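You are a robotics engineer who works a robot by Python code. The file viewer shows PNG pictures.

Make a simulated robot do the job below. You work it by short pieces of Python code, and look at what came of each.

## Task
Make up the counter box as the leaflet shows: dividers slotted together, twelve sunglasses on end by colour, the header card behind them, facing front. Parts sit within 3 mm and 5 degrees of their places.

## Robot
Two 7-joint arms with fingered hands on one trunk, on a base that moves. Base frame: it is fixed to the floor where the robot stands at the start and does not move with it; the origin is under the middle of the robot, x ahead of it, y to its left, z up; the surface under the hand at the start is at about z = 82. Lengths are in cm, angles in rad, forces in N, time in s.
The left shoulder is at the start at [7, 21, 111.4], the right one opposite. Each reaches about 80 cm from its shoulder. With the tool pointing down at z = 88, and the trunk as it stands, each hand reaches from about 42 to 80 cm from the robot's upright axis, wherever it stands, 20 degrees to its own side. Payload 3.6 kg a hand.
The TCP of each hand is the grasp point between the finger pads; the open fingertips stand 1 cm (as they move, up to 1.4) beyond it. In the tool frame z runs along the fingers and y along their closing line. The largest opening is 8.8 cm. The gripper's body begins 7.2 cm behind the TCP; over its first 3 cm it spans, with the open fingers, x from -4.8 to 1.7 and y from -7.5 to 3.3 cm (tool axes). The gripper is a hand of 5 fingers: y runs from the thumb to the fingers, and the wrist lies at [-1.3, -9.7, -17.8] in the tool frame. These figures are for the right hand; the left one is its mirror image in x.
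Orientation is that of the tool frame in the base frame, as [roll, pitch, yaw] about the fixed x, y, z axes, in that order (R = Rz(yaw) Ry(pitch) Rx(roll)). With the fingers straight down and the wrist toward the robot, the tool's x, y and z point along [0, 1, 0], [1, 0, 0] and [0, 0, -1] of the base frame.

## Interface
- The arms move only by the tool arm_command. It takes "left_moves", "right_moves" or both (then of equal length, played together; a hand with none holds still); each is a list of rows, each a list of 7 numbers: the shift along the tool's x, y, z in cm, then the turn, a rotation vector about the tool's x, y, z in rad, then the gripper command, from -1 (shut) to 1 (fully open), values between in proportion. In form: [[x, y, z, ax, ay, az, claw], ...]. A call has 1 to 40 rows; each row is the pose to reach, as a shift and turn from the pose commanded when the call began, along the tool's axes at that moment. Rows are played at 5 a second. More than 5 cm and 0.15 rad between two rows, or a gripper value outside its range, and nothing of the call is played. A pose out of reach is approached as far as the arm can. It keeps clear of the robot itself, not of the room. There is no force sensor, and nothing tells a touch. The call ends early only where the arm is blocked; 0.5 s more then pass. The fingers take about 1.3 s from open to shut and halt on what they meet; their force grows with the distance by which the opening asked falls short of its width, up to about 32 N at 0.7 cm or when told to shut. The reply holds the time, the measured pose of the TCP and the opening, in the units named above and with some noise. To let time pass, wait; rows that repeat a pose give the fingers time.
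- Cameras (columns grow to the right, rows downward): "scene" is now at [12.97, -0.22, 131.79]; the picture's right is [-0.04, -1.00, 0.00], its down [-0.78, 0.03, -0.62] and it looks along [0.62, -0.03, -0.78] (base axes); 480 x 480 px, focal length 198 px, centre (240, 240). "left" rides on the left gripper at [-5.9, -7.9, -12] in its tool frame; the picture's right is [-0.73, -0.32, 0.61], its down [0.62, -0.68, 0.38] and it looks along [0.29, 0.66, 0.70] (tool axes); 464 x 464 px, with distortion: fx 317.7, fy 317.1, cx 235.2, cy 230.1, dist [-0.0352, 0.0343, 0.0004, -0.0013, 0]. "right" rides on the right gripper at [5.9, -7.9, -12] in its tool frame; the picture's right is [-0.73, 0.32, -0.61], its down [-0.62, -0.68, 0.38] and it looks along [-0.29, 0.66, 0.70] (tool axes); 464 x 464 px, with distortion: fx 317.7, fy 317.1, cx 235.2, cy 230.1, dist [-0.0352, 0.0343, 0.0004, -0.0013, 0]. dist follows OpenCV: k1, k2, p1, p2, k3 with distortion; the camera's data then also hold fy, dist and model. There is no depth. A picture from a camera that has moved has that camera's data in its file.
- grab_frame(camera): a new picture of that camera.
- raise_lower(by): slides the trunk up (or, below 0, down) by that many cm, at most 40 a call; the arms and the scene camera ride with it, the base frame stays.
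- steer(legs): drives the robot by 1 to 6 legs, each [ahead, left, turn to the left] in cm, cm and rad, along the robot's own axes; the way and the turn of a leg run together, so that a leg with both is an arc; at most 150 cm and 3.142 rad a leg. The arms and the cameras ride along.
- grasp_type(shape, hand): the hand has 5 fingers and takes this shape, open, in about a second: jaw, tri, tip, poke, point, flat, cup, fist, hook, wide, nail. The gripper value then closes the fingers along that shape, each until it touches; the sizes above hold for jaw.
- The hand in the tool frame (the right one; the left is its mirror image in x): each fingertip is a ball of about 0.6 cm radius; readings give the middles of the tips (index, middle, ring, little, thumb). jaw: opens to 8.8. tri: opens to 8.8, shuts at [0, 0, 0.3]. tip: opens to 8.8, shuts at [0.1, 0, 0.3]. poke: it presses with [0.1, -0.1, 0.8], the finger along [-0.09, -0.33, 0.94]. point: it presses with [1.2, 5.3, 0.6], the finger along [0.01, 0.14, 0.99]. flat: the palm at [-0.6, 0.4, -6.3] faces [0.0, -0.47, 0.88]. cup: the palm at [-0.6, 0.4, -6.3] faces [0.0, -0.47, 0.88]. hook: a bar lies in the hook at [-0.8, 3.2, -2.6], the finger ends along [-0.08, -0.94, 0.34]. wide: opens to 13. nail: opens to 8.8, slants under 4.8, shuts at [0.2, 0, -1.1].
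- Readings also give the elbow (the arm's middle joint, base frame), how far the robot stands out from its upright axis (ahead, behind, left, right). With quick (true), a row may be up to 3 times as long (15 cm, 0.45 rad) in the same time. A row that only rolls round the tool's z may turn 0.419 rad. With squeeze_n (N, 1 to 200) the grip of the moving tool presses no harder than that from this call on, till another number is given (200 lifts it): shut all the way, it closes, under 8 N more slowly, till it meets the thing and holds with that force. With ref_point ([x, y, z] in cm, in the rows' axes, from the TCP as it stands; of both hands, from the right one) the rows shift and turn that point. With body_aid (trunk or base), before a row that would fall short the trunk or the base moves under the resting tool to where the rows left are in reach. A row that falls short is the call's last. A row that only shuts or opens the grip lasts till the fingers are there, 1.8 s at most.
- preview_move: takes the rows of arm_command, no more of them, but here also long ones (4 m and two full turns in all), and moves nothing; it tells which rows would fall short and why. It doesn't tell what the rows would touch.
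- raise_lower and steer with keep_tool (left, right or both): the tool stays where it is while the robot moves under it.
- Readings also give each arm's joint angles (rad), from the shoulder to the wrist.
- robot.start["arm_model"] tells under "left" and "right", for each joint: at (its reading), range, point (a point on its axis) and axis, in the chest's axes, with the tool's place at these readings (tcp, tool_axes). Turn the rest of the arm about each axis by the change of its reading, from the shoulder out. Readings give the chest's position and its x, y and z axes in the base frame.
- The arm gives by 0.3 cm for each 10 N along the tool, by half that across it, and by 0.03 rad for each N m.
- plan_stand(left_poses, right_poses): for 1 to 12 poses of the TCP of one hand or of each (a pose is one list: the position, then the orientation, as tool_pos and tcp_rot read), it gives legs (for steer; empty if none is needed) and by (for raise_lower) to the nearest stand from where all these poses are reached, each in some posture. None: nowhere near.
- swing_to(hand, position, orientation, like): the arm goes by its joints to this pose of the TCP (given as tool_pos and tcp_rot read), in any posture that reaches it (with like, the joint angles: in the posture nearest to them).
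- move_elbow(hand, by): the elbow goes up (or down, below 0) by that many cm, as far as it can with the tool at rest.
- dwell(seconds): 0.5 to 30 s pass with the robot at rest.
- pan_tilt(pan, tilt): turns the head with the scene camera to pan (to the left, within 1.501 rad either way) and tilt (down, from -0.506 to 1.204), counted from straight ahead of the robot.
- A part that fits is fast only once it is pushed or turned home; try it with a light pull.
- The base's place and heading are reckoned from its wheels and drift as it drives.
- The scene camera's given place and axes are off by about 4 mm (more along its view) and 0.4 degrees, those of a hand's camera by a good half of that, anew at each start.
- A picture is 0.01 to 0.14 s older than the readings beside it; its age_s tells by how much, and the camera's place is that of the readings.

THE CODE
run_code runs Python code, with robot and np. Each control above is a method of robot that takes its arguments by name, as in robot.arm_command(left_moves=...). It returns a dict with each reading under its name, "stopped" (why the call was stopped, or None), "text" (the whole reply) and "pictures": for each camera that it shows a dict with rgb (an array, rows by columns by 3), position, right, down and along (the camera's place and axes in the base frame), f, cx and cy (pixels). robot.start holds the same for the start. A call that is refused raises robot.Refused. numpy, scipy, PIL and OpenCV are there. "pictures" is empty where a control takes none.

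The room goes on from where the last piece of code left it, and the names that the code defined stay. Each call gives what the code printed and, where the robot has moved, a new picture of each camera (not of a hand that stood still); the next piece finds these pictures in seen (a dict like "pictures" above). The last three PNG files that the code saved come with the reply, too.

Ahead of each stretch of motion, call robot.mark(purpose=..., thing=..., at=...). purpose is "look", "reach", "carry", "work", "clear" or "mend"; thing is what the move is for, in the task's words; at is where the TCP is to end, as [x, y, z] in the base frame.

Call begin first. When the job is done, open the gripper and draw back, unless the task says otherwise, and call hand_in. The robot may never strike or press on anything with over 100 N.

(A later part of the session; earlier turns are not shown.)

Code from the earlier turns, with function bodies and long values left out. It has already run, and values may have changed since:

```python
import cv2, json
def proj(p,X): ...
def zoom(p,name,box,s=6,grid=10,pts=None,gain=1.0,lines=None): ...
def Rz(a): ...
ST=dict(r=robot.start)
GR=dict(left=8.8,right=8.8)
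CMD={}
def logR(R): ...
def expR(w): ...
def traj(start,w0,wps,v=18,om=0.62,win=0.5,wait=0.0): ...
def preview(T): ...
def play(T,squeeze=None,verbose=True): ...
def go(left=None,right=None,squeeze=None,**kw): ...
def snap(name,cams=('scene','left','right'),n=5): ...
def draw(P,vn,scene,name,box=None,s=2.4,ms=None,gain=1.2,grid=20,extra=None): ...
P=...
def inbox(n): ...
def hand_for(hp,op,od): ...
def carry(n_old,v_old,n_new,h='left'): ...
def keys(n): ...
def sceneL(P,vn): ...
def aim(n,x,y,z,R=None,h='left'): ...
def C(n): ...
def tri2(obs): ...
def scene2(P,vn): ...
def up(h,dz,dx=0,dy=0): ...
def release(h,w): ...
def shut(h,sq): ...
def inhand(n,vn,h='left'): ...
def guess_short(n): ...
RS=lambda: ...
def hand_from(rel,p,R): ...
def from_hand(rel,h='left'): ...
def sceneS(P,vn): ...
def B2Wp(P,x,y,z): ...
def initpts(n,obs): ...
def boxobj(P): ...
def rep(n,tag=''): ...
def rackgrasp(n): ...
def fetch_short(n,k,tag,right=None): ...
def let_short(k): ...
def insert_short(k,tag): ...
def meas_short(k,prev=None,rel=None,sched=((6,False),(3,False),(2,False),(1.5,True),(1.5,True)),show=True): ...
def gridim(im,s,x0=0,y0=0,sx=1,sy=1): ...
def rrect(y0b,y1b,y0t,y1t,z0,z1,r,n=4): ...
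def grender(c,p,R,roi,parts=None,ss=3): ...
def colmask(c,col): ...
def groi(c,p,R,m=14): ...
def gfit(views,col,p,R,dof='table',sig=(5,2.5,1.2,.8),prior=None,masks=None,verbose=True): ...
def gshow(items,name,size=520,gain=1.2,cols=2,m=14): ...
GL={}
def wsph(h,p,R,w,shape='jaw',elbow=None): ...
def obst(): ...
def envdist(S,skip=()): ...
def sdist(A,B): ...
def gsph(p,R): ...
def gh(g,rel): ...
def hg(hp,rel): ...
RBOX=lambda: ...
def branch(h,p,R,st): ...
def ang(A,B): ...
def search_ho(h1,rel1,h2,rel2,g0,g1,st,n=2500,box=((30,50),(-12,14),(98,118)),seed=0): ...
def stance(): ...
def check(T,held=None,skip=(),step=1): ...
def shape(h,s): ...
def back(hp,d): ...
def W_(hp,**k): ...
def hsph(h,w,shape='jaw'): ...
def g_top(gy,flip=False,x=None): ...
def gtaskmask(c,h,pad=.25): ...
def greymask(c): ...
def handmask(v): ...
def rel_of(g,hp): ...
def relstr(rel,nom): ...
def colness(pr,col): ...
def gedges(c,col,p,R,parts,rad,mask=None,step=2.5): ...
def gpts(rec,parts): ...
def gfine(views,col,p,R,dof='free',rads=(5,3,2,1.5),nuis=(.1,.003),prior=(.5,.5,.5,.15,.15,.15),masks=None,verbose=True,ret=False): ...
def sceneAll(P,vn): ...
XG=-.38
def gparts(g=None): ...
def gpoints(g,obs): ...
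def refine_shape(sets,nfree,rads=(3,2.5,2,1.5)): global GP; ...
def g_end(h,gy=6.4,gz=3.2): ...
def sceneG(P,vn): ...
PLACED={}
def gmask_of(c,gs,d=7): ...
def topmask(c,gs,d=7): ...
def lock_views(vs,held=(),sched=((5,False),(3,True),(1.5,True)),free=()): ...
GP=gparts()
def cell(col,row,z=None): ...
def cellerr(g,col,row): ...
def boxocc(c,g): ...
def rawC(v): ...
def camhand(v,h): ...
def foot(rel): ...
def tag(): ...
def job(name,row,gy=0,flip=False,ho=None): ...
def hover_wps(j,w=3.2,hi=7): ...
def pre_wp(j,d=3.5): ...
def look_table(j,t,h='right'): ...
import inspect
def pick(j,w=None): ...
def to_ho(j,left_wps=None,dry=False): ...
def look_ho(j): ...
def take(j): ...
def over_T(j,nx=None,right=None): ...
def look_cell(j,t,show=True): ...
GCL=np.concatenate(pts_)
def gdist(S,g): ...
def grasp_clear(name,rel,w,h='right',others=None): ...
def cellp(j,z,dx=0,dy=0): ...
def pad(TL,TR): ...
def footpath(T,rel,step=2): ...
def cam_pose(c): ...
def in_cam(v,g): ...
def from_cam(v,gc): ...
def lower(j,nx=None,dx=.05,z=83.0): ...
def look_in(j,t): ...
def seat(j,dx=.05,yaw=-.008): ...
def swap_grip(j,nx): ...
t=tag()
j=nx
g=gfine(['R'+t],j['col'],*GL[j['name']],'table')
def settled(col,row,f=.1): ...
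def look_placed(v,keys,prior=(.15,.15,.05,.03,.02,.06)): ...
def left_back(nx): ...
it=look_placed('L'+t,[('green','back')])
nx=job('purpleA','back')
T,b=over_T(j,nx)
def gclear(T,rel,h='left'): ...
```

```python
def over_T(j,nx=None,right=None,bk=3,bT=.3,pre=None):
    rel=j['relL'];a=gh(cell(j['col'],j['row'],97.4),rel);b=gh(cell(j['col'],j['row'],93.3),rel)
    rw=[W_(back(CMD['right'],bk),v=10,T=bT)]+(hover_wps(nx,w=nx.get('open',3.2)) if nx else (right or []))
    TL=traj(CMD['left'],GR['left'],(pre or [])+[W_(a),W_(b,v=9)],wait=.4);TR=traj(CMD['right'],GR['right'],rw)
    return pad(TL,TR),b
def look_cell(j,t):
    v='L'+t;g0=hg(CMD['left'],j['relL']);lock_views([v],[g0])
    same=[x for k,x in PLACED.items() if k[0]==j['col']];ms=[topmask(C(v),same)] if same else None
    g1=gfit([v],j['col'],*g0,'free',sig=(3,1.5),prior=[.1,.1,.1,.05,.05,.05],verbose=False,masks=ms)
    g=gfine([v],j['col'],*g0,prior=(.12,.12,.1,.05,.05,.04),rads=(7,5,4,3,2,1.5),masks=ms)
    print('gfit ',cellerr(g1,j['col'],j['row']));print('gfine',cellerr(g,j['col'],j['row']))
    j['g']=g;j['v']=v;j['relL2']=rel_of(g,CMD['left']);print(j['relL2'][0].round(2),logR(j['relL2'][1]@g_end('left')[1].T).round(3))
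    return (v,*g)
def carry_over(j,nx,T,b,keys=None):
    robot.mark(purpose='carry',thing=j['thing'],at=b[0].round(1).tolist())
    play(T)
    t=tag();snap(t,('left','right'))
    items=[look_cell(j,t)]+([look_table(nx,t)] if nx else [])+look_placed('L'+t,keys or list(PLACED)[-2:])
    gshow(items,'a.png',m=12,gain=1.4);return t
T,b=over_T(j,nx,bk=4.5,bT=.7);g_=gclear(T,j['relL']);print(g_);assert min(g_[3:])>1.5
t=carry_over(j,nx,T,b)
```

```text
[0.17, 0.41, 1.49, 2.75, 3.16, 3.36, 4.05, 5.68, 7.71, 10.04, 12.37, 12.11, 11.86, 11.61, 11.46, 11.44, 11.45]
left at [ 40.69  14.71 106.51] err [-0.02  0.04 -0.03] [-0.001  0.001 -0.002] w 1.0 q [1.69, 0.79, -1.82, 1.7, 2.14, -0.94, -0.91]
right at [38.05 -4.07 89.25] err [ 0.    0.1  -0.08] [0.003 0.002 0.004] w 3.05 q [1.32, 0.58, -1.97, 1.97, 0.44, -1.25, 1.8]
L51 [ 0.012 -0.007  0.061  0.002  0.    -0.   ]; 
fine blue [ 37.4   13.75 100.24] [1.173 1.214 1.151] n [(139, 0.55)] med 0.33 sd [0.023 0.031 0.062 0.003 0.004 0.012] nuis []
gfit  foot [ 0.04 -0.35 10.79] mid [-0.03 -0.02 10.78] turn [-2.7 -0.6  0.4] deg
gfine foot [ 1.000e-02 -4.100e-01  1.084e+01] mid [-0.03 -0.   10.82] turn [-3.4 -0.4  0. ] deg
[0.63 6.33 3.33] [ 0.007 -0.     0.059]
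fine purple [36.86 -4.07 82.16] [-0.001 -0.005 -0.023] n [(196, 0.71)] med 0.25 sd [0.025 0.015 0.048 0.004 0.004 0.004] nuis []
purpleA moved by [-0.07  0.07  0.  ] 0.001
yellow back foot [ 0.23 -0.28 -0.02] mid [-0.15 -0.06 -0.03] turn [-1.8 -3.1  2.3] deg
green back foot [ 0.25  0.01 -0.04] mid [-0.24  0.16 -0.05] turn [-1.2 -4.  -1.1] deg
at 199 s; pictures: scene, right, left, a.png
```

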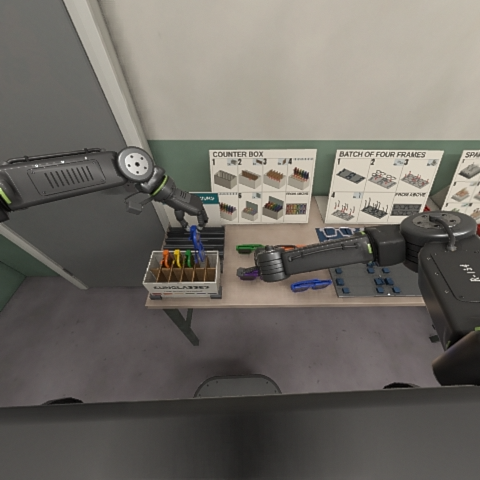

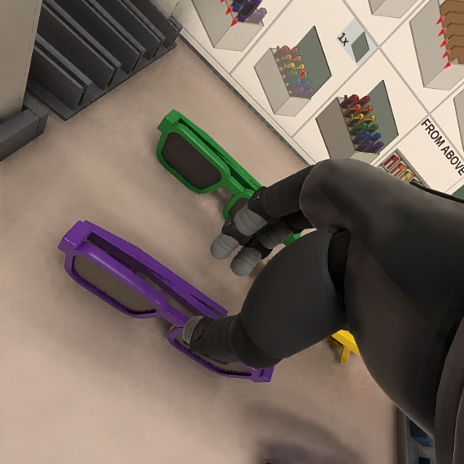

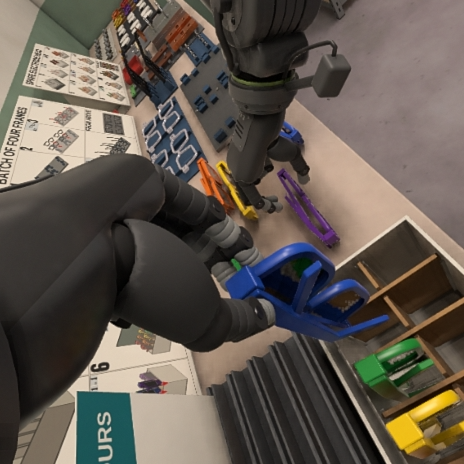

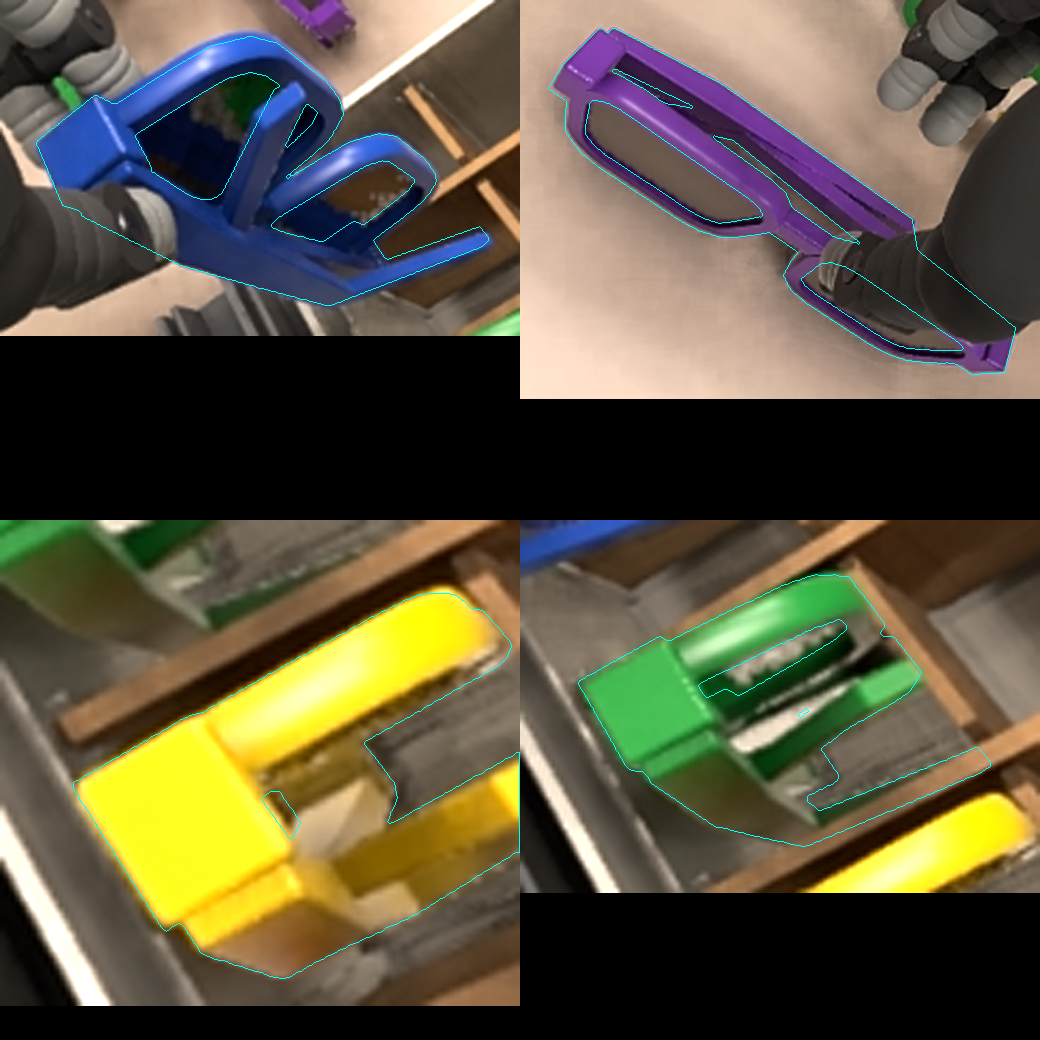

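```python
c=C('L51')
zoom(c,'a.png',(335,300,464,464),7,grid=0,gain=1.8)
draw(P,'L51',sceneG,'b.png',(335,300,464,464),7)
print({k:round(v,3) for k,v in P.items() if not re.match(r'^[LRS]\d',k)} if 're' in globals() else {k:round(v,3) for k,v in P.items() if k[0] not in 'LRS'})
```

```text
{'lL': np.float64(21.168), 'lH': np.float64(9.372), 'lS': np.float64(4.674), 'sL': np.float64(10.36), 'sH': np.float64(9.368), 'sS': np.float64(4.715), 'hL': np.float64(20.804), 'hH': np.float64(20.156), 'ht': 0.3, 'dt': 0.3, 'sw': np.float64(0.384), 'pitch': np.float64(3.595), 'bA': np.float64(11.801), 'bB': np.float64(21.877), 'bt': 0.3, 'bz': np.float64(92.611), 'bzf': 82.3, 'bzp': 91.75, 'bxp': 4.97, 'bx': np.float64(37.499), 'by': np.float64(20.356), 'bw': np.float64(-0.024), 'z0': np.float64(82.557), 'scene0': np.float64(0.084), 'scene1': np.float64(0.494), 'scene2': np.float64(0.485), 'scene3': np.float64(-0.001), 'scene4': np.float64(0.003), 'scene5': np.float64(-0.007), 'left0': np.float64(-0.143), 'left1': np.float64(0.243), 'left2': np.float64(0.068), 'left3': np.float64(0.001), 'left4': np.float64(0.005), 'left5': np.float64(0.0), 'right0': np.float64(0.239), 'right1': np.float64(0.015), 'right2': np.float64(0.059), 'right3': np.float64(-0.006), 'right4': np.float64(-0.0), 'right5': np.float64(0.0), 'st0_0': np.float64(-0.132), 'st0_1': np.float64(0.127), 'st0_2': np.float64(-0.002), 'l_x': np.float64(58.116), 'l_y': np.float64(19.993), 'l_w': np.float64(-0.025), 'l_l': np.float64(0.001), 's3_x': np.float64(54.798), 's3_y': np.float64(25.565), 's3_w': -0.025, 's3_l': 0, 's2_x': np.float64(51.394), 's2_y': np.float64(25.616), 's2_w': -0.025, 's2_l': 0, 's1_x': np.float64(47.862), 's1_y': np.float64(25.771), 's1_w': -0.025, 's1_l': 0, 's2r_x': np.float64(51.082), 's2r_y': np.float64(14.075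), 's2r_w': -0.025, 's2r_l': 0, 's1r_x': np.float64(47.505), 's1r_y': np.float64(14.124), 's1r_w': -0.025, 's1r_l': 0, 'h_x': np.float64(61.174), 'h_y': np.float64(19.532), 'h_w': np.float64(-0.024), 'h_l': np.float64(-0.027), 'd6_x': np.float64(36.222), 'd6_y': np.float64(19.854), 'd6_z': np.float64(94.327), 'd6_a': np.float64(-0.035), 'd6_b': np.float64(0.088), 'd6_c': np.float64(0.135), 'd7_x': np.float64(37.104), 'd7_y': np.float64(20.26), 'd7_z': np.float64(93.262), 'd7_a': np.float64(0.003), 'd7_b': np.float64(-0.013), 'd7_c': np.float64(-0.031), 'd8_x': np.float64(37.198), 'd8_y': np.float64(20.256), 'd8_z': np.float64(89.624), 'd8_a': np.float64(0.0), 'd8_b': np.float64(-0.009), 'd8_c': np.float64(-0.021), 'd9_x': np.float64(37.222), 'd9_y': np.float64(20.24), 'd9_z': np.float64(82.658), 'd9_a': np.float64(0.002), 'd9_b': np.float64(-0.011), 'd9_c': np.float64(-0.022), 'd11_x': np.float64(37.472), 'd11_y': np.float64(12.025), 'd11_z': np.float64(94.286), 'd11_a': np.float64(-0.031), 'd11_b': np.float64(-0.086), 'd11_c': np.float64(-1.665), 'd12_x': np.float64(36.876), 'd12_y': np.float64(13.124), 'd12_z': np.float64(92.996), 'd12_a': np.float64(-0.002), 'd12_b': np.float64(0.001), 'd12_c': np.float64(-1.613), 'd13_x': np.float64(36.89), 'd13_y': np.float64(13.003), 'd13_z': np.float64(89.49), 'd13_a': np.float64(-0.004), 'd13_b': np.float64(0.015), 'd13_c': np.float64(-1.598), 'd14_x': np.float64(36.926), 'd14_y': np.float64(13.395), 'd14_z': np.float64(82.62), 'd14_a': np.float64(0.045), 'd14_b': np.float64(0.026), 'd14_c': np.float64(-1.591), 'd15_x': np.float64(36.962), 'd15_y': np.float64(16.31), 'd15_z': np.float64(93.879), 'd15_a': np.float64(-0.032), 'd15_b': np.float64(-0.002), 'd15_c': np.float64(-1.539), 'd16_x': np.float64(37.086), 'd16_y': np.float64(16.753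), 'd16_z': np.float64(92.952), 'd16_a': np.float64(-0.0), 'd16_b': np.float64(-0.001), 'd16_c': np.float64(-1.589), 'd17_x': np.float64(36.88), 'd17_y': np.float64(16.992), 'd17_z': np.float64(83.965), 'd17_a': np.float64(-0.001), 'd17_b': np.float64(0.039), 'd17_c': np.float64(-1.618), 'd18_x': np.float64(37.413), 'd18_y': np.float64(20.857), 'd18_z': np.float64(93.979), 'd18_a': np.float64(0.06), 'd18_b': np.float64(0.045), 'd18_c': np.float64(-1.557), 'd19_x': np.float64(37.166), 'd19_y': np.float64(20.419), 'd19_z': np.float64(92.916), 'd19_a': np.float64(0.005), 'd19_b': np.float64(0.01), 'd19_c': np.float64(-1.596), 'd20_x': np.float64(37.187), 'd20_y': np.float64(20.275), 'd20_z': np.float64(83.818), 'd20_a': np.float64(0.0), 'd20_b': np.float64(-0.003), 'd20_c': np.float64(-1.593), 'd21_x': np.float64(37.37), 'd21_y': np.float64(24.077), 'd21_z': np.float64(94.011), 'd21_a': np.float64(0.034), 'd21_b': np.float64(0.024), 'd21_c': np.float64(-1.54), 'd22_x': np.float64(37.125), 'd22_y': np.float64(23.998), 'd22_z': np.float64(92.848), 'd22_a': np.float64(0.004), 'd22_b': np.float64(0.007), 'd22_c': np.float64(-1.591), 'd23_x': np.float64(37.158), 'd23_y': np.float64(24.182), 'd23_z': np.float64(83.937), 'd23_a': np.float64(0.004), 'd23_b': np.float64(0.004), 'd23_c': np.float64(-1.593), 'd24_x': np.float64(37.639), 'd24_y': np.float64(27.35), 'd24_z': np.float64(94.043), 'd24_a': np.float64(0.012), 'd24_b': np.float64(-0.005), 'd24_c': np.float64(-1.636), 'd25_x': np.float64(37.225), 'd25_y': np.float64(27.66), 'd25_z': np.float64(92.795), 'd25_a': np.float64(0.007), 'd25_b': np.float64(0.005), 'd25_c': np.float64(-1.598), 'd26_x': np.float64(37.279), 'd26_y': np.float64(27.481), 'd26_z': np.float64(83.931), 'd26_a': np.float64(-0.002), 'd26_b': np.float64(-0.004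), 'd26_c': np.float64(-1.59), 'xg': np.float64(-0.364), 'zs': np.float64(82.42), 'bx0': np.float64(37.549), 'by0': np.float64(20.209)}
at 199 s; pictures: a.png, b.png
```

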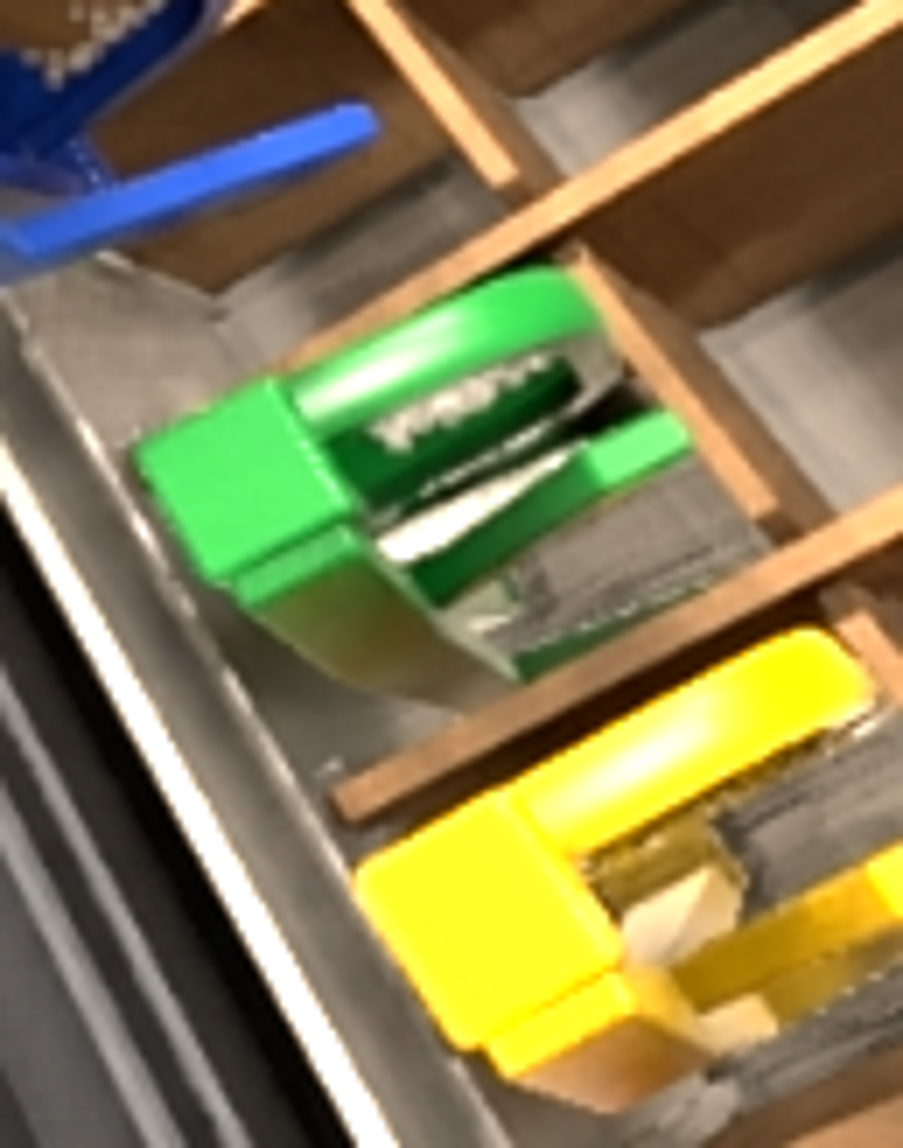

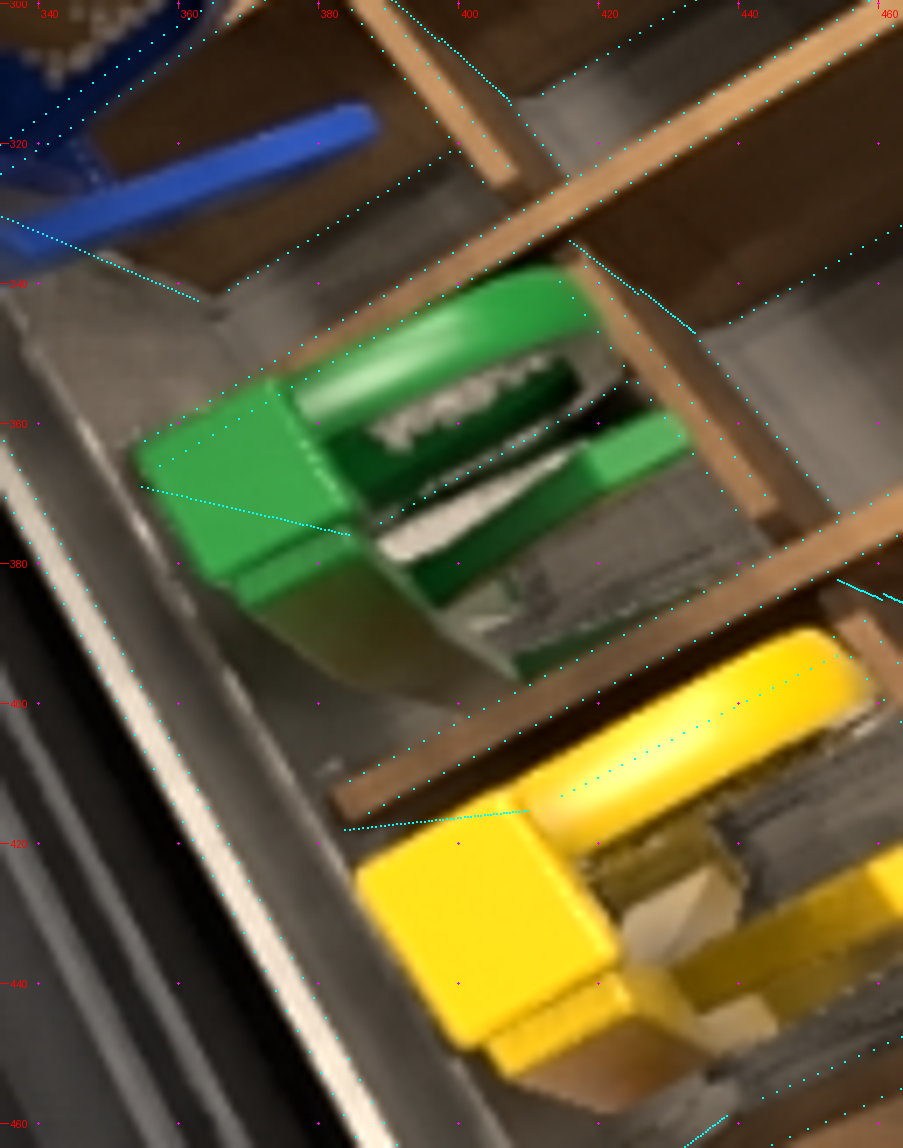

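```python
EDG=[(0,1),(2,3),(0,2),(1,3),(4,5),(6,7),(4,6),(5,7),(0,4),(1,5),(2,6),(3,7)]
def wire(g,parts=(('ends',(0,1)),('back',range(7)))):
    return [(g[0]+g[1]@GP[k][n][a],g[0]+g[1]@GP[k][n][b]) for k,ns in parts for n in ns for a,b in EDG]
it=look_placed('L51',[('yellow','back'),('green','back')])
zoom(C('L51'),'a.png',(345,325,464,464),8,grid=0,gain=1.8,lines=wire(it[1][1:])+wire(it[0][1:]))
```

```text
yellow back foot [ 0.23 -0.28 -0.02] mid [-0.15 -0.06 -0.03] turn [-1.8 -3.1  2.3] deg
green back foot [ 0.25  0.01 -0.04] mid [-0.24  0.16 -0.05] turn [-1.2 -4.  -1.1] deg
at 199 s; pictures: a.png
```

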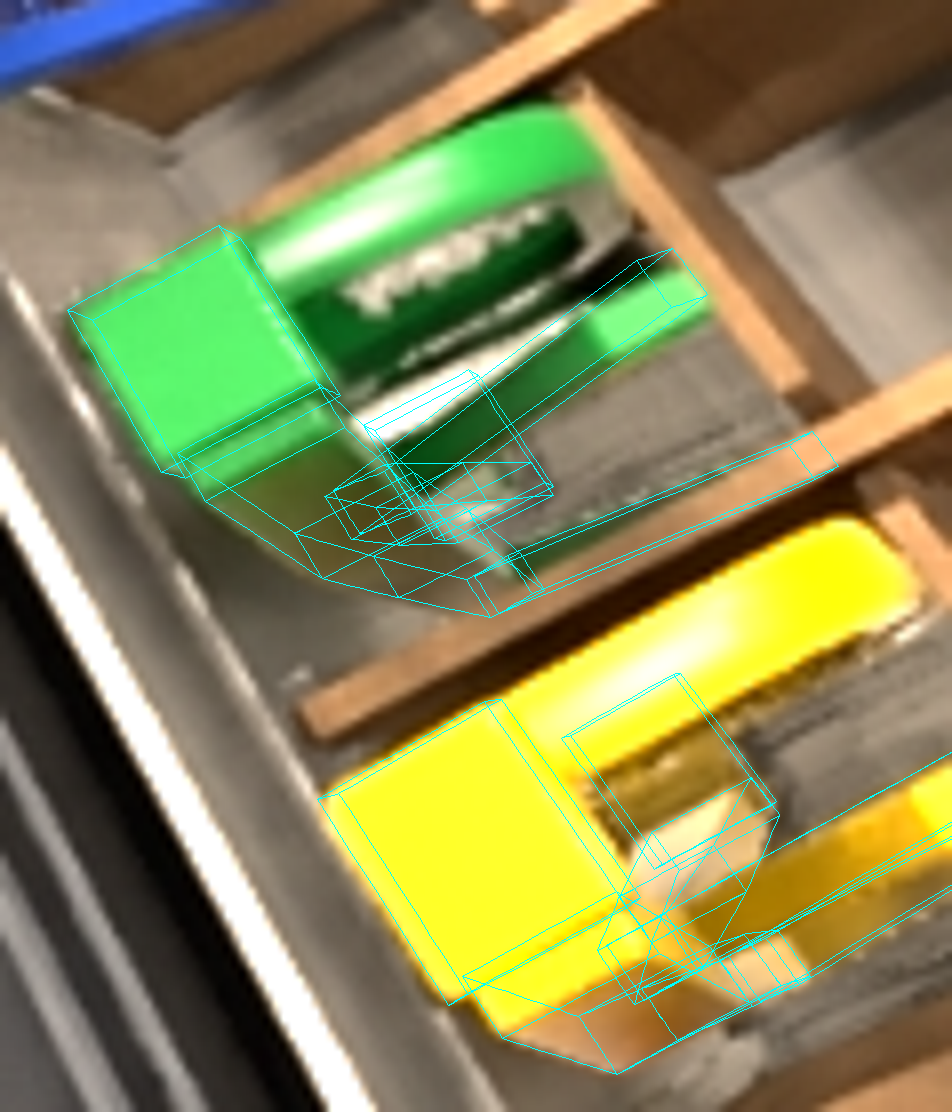

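```python
def lower(j,nx=None,dx=0,dy=-.1,z=83.0):
    rel=j['relL2'];H=lambda z,d=0,e=0:gh(cellp(j,z,d,e),rel)
    TL=traj(CMD['left'],GR['left'],[W_(H(92.8),v=3,om=.15),W_(H(89.5),v=5),W_(H(z,dx,dy),v=8)],win=.3)
    robot.mark(purpose='carry',thing=j['thing'],at=H(P['zs'],dx)[0].round(1).tolist())
    if nx:
        gp=gh(GL[nx['name']],nx['rel']);TR=traj(CMD['right'],GR['right'],[W_(back(gp,2),v=4),W_(gp,v=3)],win=.3,wait=.6);play(pad(TL,TR))
    else: play({'left':TL})
    j['gc']=in_cam(j['v'],j['g'])
def look_in(j,t):
    v='L'+t;g0=hg(CMD['left'],j['relL2']);lock_views([v],[g0]);c=C(v);g0=from_cam(v,j['gc'])
    print('unmoved',cellerr(g0,j['col'],j['row']))
    g=gfine([v],j['col'],*g0,prior=(.08,.08,.05,.02,.012,.02),rads=(6,4,3,2,1.5),masks=[boxocc(c,g0)])
    print('now    ',cellerr(g,j['col'],j['row']));j['g']=g;j['relL3']=rel_of(g,CMD['left']);return [(v,*g0),(v,*g)]
def seat(j,dx=.02,dy=-.1,yaw=0):
    c=cellp(j,P['zs']+.03,dx,dy);m=np.array([1.2,0,2.2]);R=Rz(yaw)@c[1];c=(c[0]+c[1]@m-R@m,R)
    go(left=[W_(gh(c,j['relL3']),v=3)],win=.2)
print(sdist(wsph('left',*gh(cell('blue','back'),j['relL2']),1.2,'tri'),wsph('right',*gh(GL['purpleA'],nx['rel']),3,'tri')))
lower(j,nx)
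t=tag();snap(t,('left','right'))
gshow(look_in(j,t)+[('R'+t,*GL[nx['name']])],'a.png',m=6,gain=1.5)
```

```text
10.097133952312756
left at [40.86 14.05 96.26] err [ 0.09 -0.14 -0.01] [-0.002 -0.002 -0.004] w 1.1 q [1.53, 0.7, -1.9, 1.61, 2.03, -0.81, -0.95]
right at [38.06 -4.19 85.83] err [ 0.08 -0.1  -0.  ] [0.003 0.002 0.002] w 3.05 q [1.26, 0.55, -2.0, 1.9, 0.39, -1.2, 1.83]
L52 [-0.12   0.06  -0.034  0.003  0.003 -0.   ]; 
unmoved foot [ 0.02 -0.09  0.6 ] mid [ 0.03 -0.1   0.6 ] turn [ 0.1  0.1 -0.2] deg
fine blue [37.48 13.72 89.94] [1.243 1.182 1.213] n [(60, 0.46)] med 0.5 sd [0.045 0.039 0.046 0.008 0.009 0.016] nuis []
now     foot [0.01 0.19 0.61] mid [ 0.04 -0.02  0.61] turn [1.7 0.2 0.2] deg
at 202 s; pictures: scene, right, left, a.png
```

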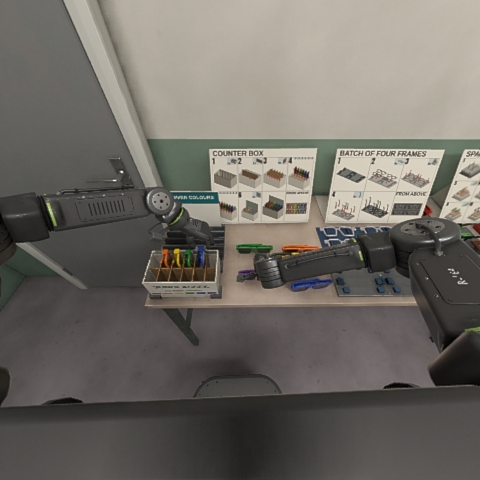

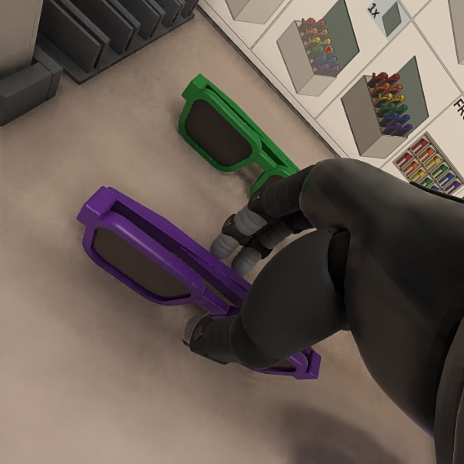

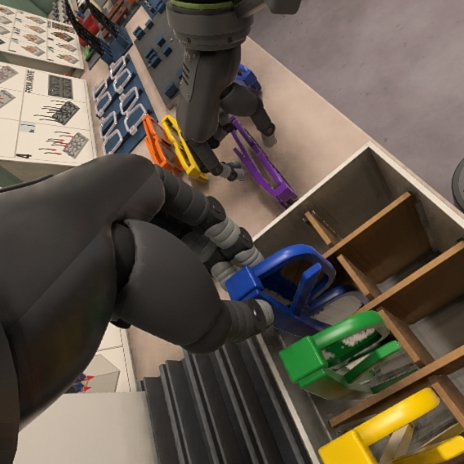

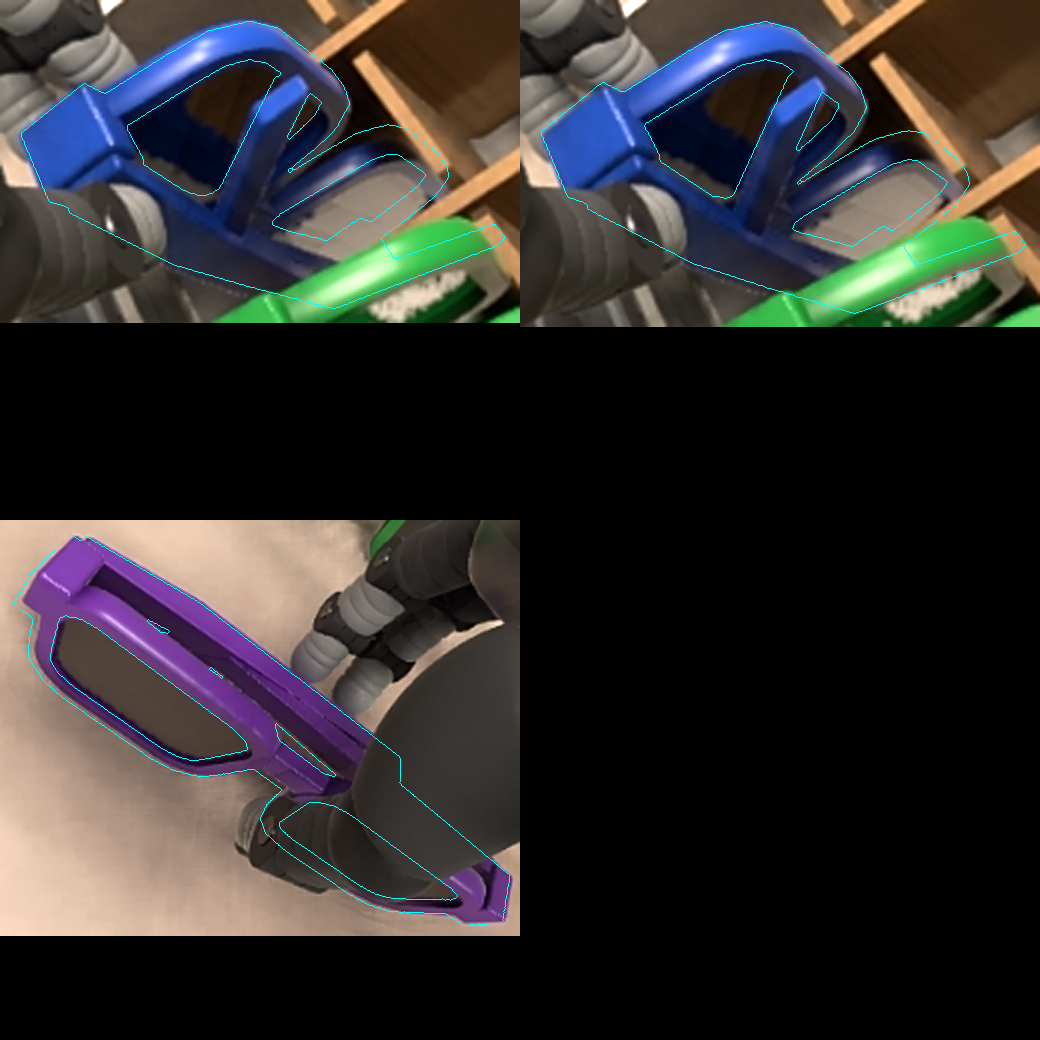

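```python
def occl_boxes():
    z0,zd=P['zs'],91.8;B=[]
    B.append(([XG-.15,-10.6,z0],[XG+.15,10.6,zd]))
    for k in range(-2,3): B.append(([-5.55,k*3.6-.15,z0],[4.8,k*3.6+.15,zd]))
    B+=[([4.83,-10.7,z0],[5.12,10.7,91.65]),([5.6,-10.94,z0],[5.9,10.94,92.61]),([-5.9,-10.94,z0],[-5.6,10.94,92.61]),([-5.9,10.64,z0],[5.9,10.94,92.61]),([-5.9,-10.94,z0],[5.9,-10.64,92.61])]
    return np.array(B,float)
def visible(c,X,inf=.08):
    Q=Rz(P['bw']);o=np.array([P['bx'],P['by'],0]);A=(X-o)@Q;D=(np.array(c['position'])-o)@Q-A;L=np.linalg.norm(D,axis=1);D=D/L[:,None];D=np.where(np.abs(D)<1e-9,1e-9,D);ok=np.ones(len(X),bool)
    for lo,hi in occl_boxes():
        t1=(lo-inf-A)/D;t2=(hi+inf-A)/D;tn=np.minimum(t1,t2).max(1);tf=np.maximum(t1,t2).min(1)
        ok&=~((tn<tf)&(tf>.5)&(tn<L))
    return ok
src=inspect.getsource(gedges).replace("    if ok.sum()<5: return None","    ok&=visible(c,gpts([r[:5] for r in rec],parts)@R.T+p)\n    if ok.sum()<5: return None")
src=src.replace("(g[:,1:-1]>4)","(g[:,1:-1]>3)")
exec(src,globals())
def others_mask(c,g,skip,d=5):
    m=np.zeros(c['rgb'].shape[:2],'uint8');H_,W__=m.shape
    for k,gg in PLACED.items():
        if k==skip: continue
        if np.linalg.norm(gg[0][:2]-c['position'][:2])>np.linalg.norm(g[0][:2]-c['position'][:2])+1 and k[0]!=skip[0]: continue
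        X=GCL[::2]@gg[1].T+gg[0];X=X[((X-c['position'])@c['along']>1)];X=X[visible(c,X,0)]
        if len(X)==0: continue
        U=proj(c,X).round().astype(int);U=U[(U.min(1)>=0)&(U[:,0]<W__)&(U[:,1]<H_)];m[U[:,1],U[:,0]]=1
    return cv2.dilate(m,np.ones((d+2,d+2),'uint8'))>0
def look_placed(v,keys,prior=(.15,.15,.05,.03,.02,.06),keep=True):
    c=C(v);o=[]
    for col,row in keys:
        g0=SET.get((col,row)) or settled(col,row);m=others_mask(c,g0,(col,row))
        try:
            gg=gfine([v],col,*g0,prior=prior,rads=(7,5,3,2,1.5),masks=[m],verbose=False);print(col,row,cellerr(gg,col,row));o.append((v,*gg))
            if keep: PLACED[col,row]=gg
        except Exception as e: print(col,row,'not seen')
    return o
SET={}
it=look_placed('L51',[('yellow','back'),('green','back')])+look_placed('L52',[('green','back')])
def look_in(j,t):
    v='L'+t;g0=hg(CMD['left'],j['relL2']);lock_views([v],[g0]);c=C(v);g0=from_cam(v,j['gc'])
    print('unmoved',cellerr(g0,j['col'],j['row']))
    g=gfine([v],j['col'],*g0,prior=(.08,.15,.05,.03,.015,.02),rads=(7,5,4,3,2,1.5),masks=[others_mask(c,g0,(j['col'],j['row']))])
    print('now    ',cellerr(g,j['col'],j['row']));j['g']=g;j['relL3']=rel_of(g,CMD['left']);return [(v,*g0),(v,*g)]
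gshow(look_in(j,t)[1:]+it[1:],'a.png',m=6,gain=1.6)
```

```text
yellow back foot [ 0.21 -0.27 -0.02] mid [-0.16 -0.06 -0.03] turn [-1.8 -3.   2.3] deg
green back foot [ 0.18 -0.23 -0.03] mid [-0.27  0.05 -0.05] turn [-2.3 -3.8 -1.2] deg
green back foot [ 0.19 -0.06 -0.04] mid [-0.24  0.13 -0.05] turn [-1.5 -3.5 -0.6] deg
L52 [-0.017 -0.025 -0.053 -0.    -0.     0.   ]; 
unmoved foot [ 0.   -0.08  0.6 ] mid [-0.02 -0.09  0.6 ] turn [ 0.1 -0.2  0. ] deg
fine blue [37.43 13.79 89.93] [1.25  1.17  1.219] n [(65, 0.38)] med 0.32 sd [0.05  0.031 0.046 0.005 0.01  0.015] nuis []
now     foot [-0.01  0.32  0.62] mid [-0.01  0.04  0.61] turn [ 2.3  0.  -0.1] deg
at 202 s; pictures: a.png
```

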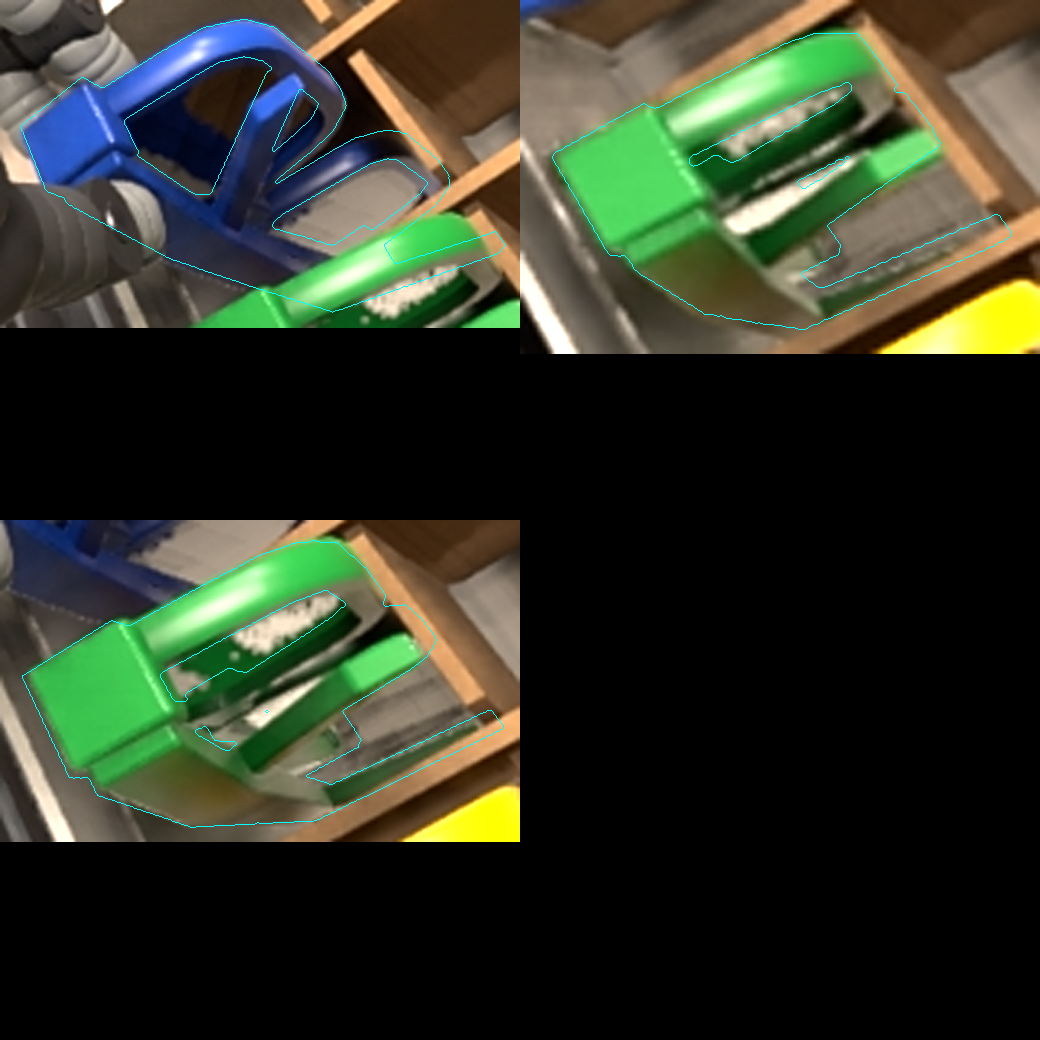

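```python
seat(j);j['gc']=in_cam('L'+t,j['g'])
t=tag();snap(t,('left',));it=look_in(j,t)
gshow(it,'a.png',m=6,gain=1.6)
```

```text
left at [40.85 14.2  95.79] err [ 0.05 -0.1   0.08] [ 0.002  0.002 -0.005] w 1.1 q [1.49, 0.72, -1.87, 1.6, 2.05, -0.8, -1.0]
L53 [-0.152  0.157  0.118  0.001  0.002 -0.   ]; 
unmoved foot [-0.05 -0.07  0.02] mid [-0.01 -0.1   0.02] turn [ 0.3  0.3 -0.3] deg
fine blue [37.43 13.69 89.38] [1.232 1.19  1.199] n [(54, 0.34)] med 0.27 sd [0.05  0.04  0.046 0.006 0.01  0.016] nuis []
now     foot [-0.04  0.03  0.03] mid [-0.01 -0.06  0.03] turn [0.7 0.3 0.1] deg
at 203 s; pictures: scene, left, a.png
```

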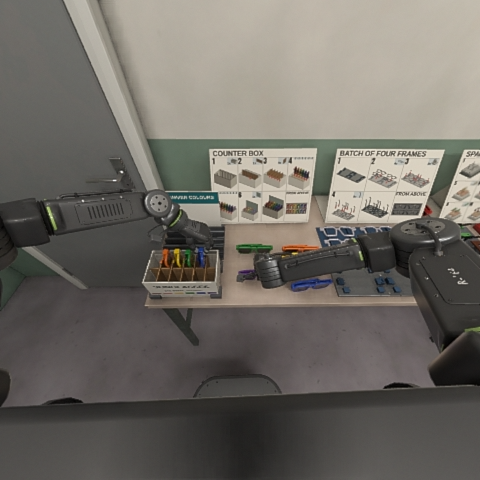

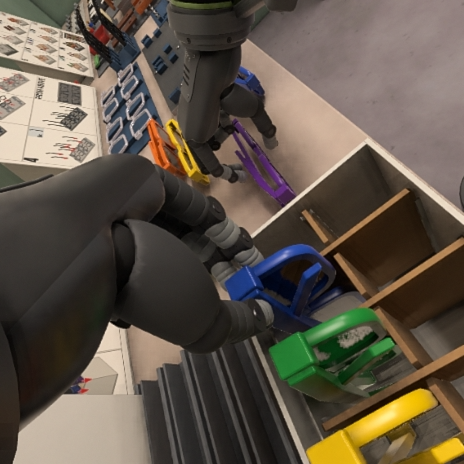

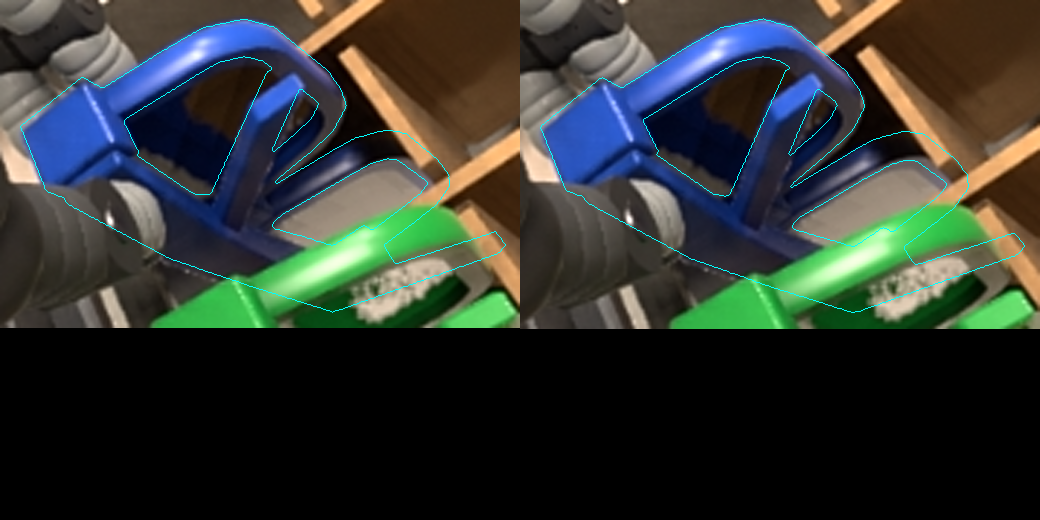

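```python
def swap_grip(j,nx,w=2.15):
    robot.mark(purpose='clear',thing=j['thing'],at=up('left',3.5).round(1).tolist())
    T={'left':[(CMD['left'][0]+[0,-.1,0],CMD['left'][1],w)]}
    if nx: T['right']=[(*CMD['right'],0)]
    r=play(T,squeeze=8)
    PLACED[j['col'],j['row']]=settled(j['col'],j['row']);GL.pop(j['name'],None)
    if nx:
        nx['w']=r['right_width']
        if not 1.0<nx['w']<2.1: raise RuntimeError('odd width')
    return r
def left_back(nx):
    w=2.45 if ST['r']['left_width']<1.95 else GR['left']
    return [dict(p=up('left',1),R=CMD['left'][1],v=4,w=w),dict(p=up('left',3.5),R=CMD['left'][1],v=10),W_(pre_wp(nx),w=3.1)]
swap_grip(j,nx)
t=tag();snap(t,('left',));lock_views(['L'+t]);gshow(look_placed('L'+t,list(PLACED)[-2:]),'b.png',m=10,gain=1.5)
j=nx
T=to_ho(j,left_back(j),dry=True);g_=gclear(T,j['rel'],'right');print(g_);assert min(g_)>1.5
to_ho(j,left_back(j));look_ho(j)
```

```text
left at [40.82 14.16 95.66] err [ 0.02 -0.04 -0.05] [ 0.004  0.    -0.004] w 1.64 q [1.49, 0.71, -1.87, 1.59, 2.05, -0.8, -1.0]
right at [38.07 -4.18 85.88] err [ 0.09 -0.09  0.05] [0.004 0.002 0.002] w 1.41 q [1.27, 0.55, -2.0, 1.9, 0.39, -1.2, 1.83]
L54 [-0.1    0.053  0.047 -0.     0.002 -0.002]; 
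green back foot [ 0.13  0.03 -0.03] mid [-0.25  0.16 -0.05] turn [-1.  -3.2 -2. ] deg
blue back foot [0.14 0.03 0.01] mid [ 0.1  -0.09  0.01] turn [ 0.9 -0.3  2.1] deg
14 rows {'left env': (2.14, 'box:5', 0), 'left margin': (0.56, '', 2), 'right env': (3.31, 'table:20', 0), 'right margin': (0.25, '', 2), 'hands': (7.65, '', 13), 'glasses env': (0.45, 'table:1', 0), 'glasses-other hand': (2.14, '', 13)}
[12.38, 11.81, 11.11, 10.05, 9.08, 7.92, 6.83, 5.68, 4.64, 3.68, 2.95, 2.45, 2.36, 2.39]
14 rows {'left env': (2.14, 'box:5', 0), 'left margin': (0.56, '', 2), 'right env': (3.31, 'table:20', 0), 'right margin': (0.25, '', 2), 'hands': (7.65, '', 13), 'glasses env': (0.45, 'table:1', 0), 'glasses-other hand': (2.14, '', 13)}
left at [ 37.93   5.2  107.42] err [-0.01 -0.07 -0.05] [0.002 0.    0.004] w 2.96 q [1.22, 0.82, -1.4, 1.83, 2.35, -0.77, -2.02]
right at [ 42.15  -1.14 101.13] err [ 0.   -0.12  0.07] [ 0.001  0.001 -0.003] w 1.88 q [1.37, 0.62, -1.62, 1.36, 2.18, -0.99, 0.04]
fine purple [38.72 -0.72 98.92] [0.601 0.574 0.615] n [(61, 0.28), (183, 0.92)] med 0.16 sd [0.031 0.089 0.045 0.008 0.005 0.004] nuis [-0.097 -0.045 -0.017 -0.001  0.001  0.001]
in-hand shift [-0.33  0.05 -0.16] [-0.006  0.024 -0.031]
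at 207 s; pictures: scene, right, left, b.png, a.png
```

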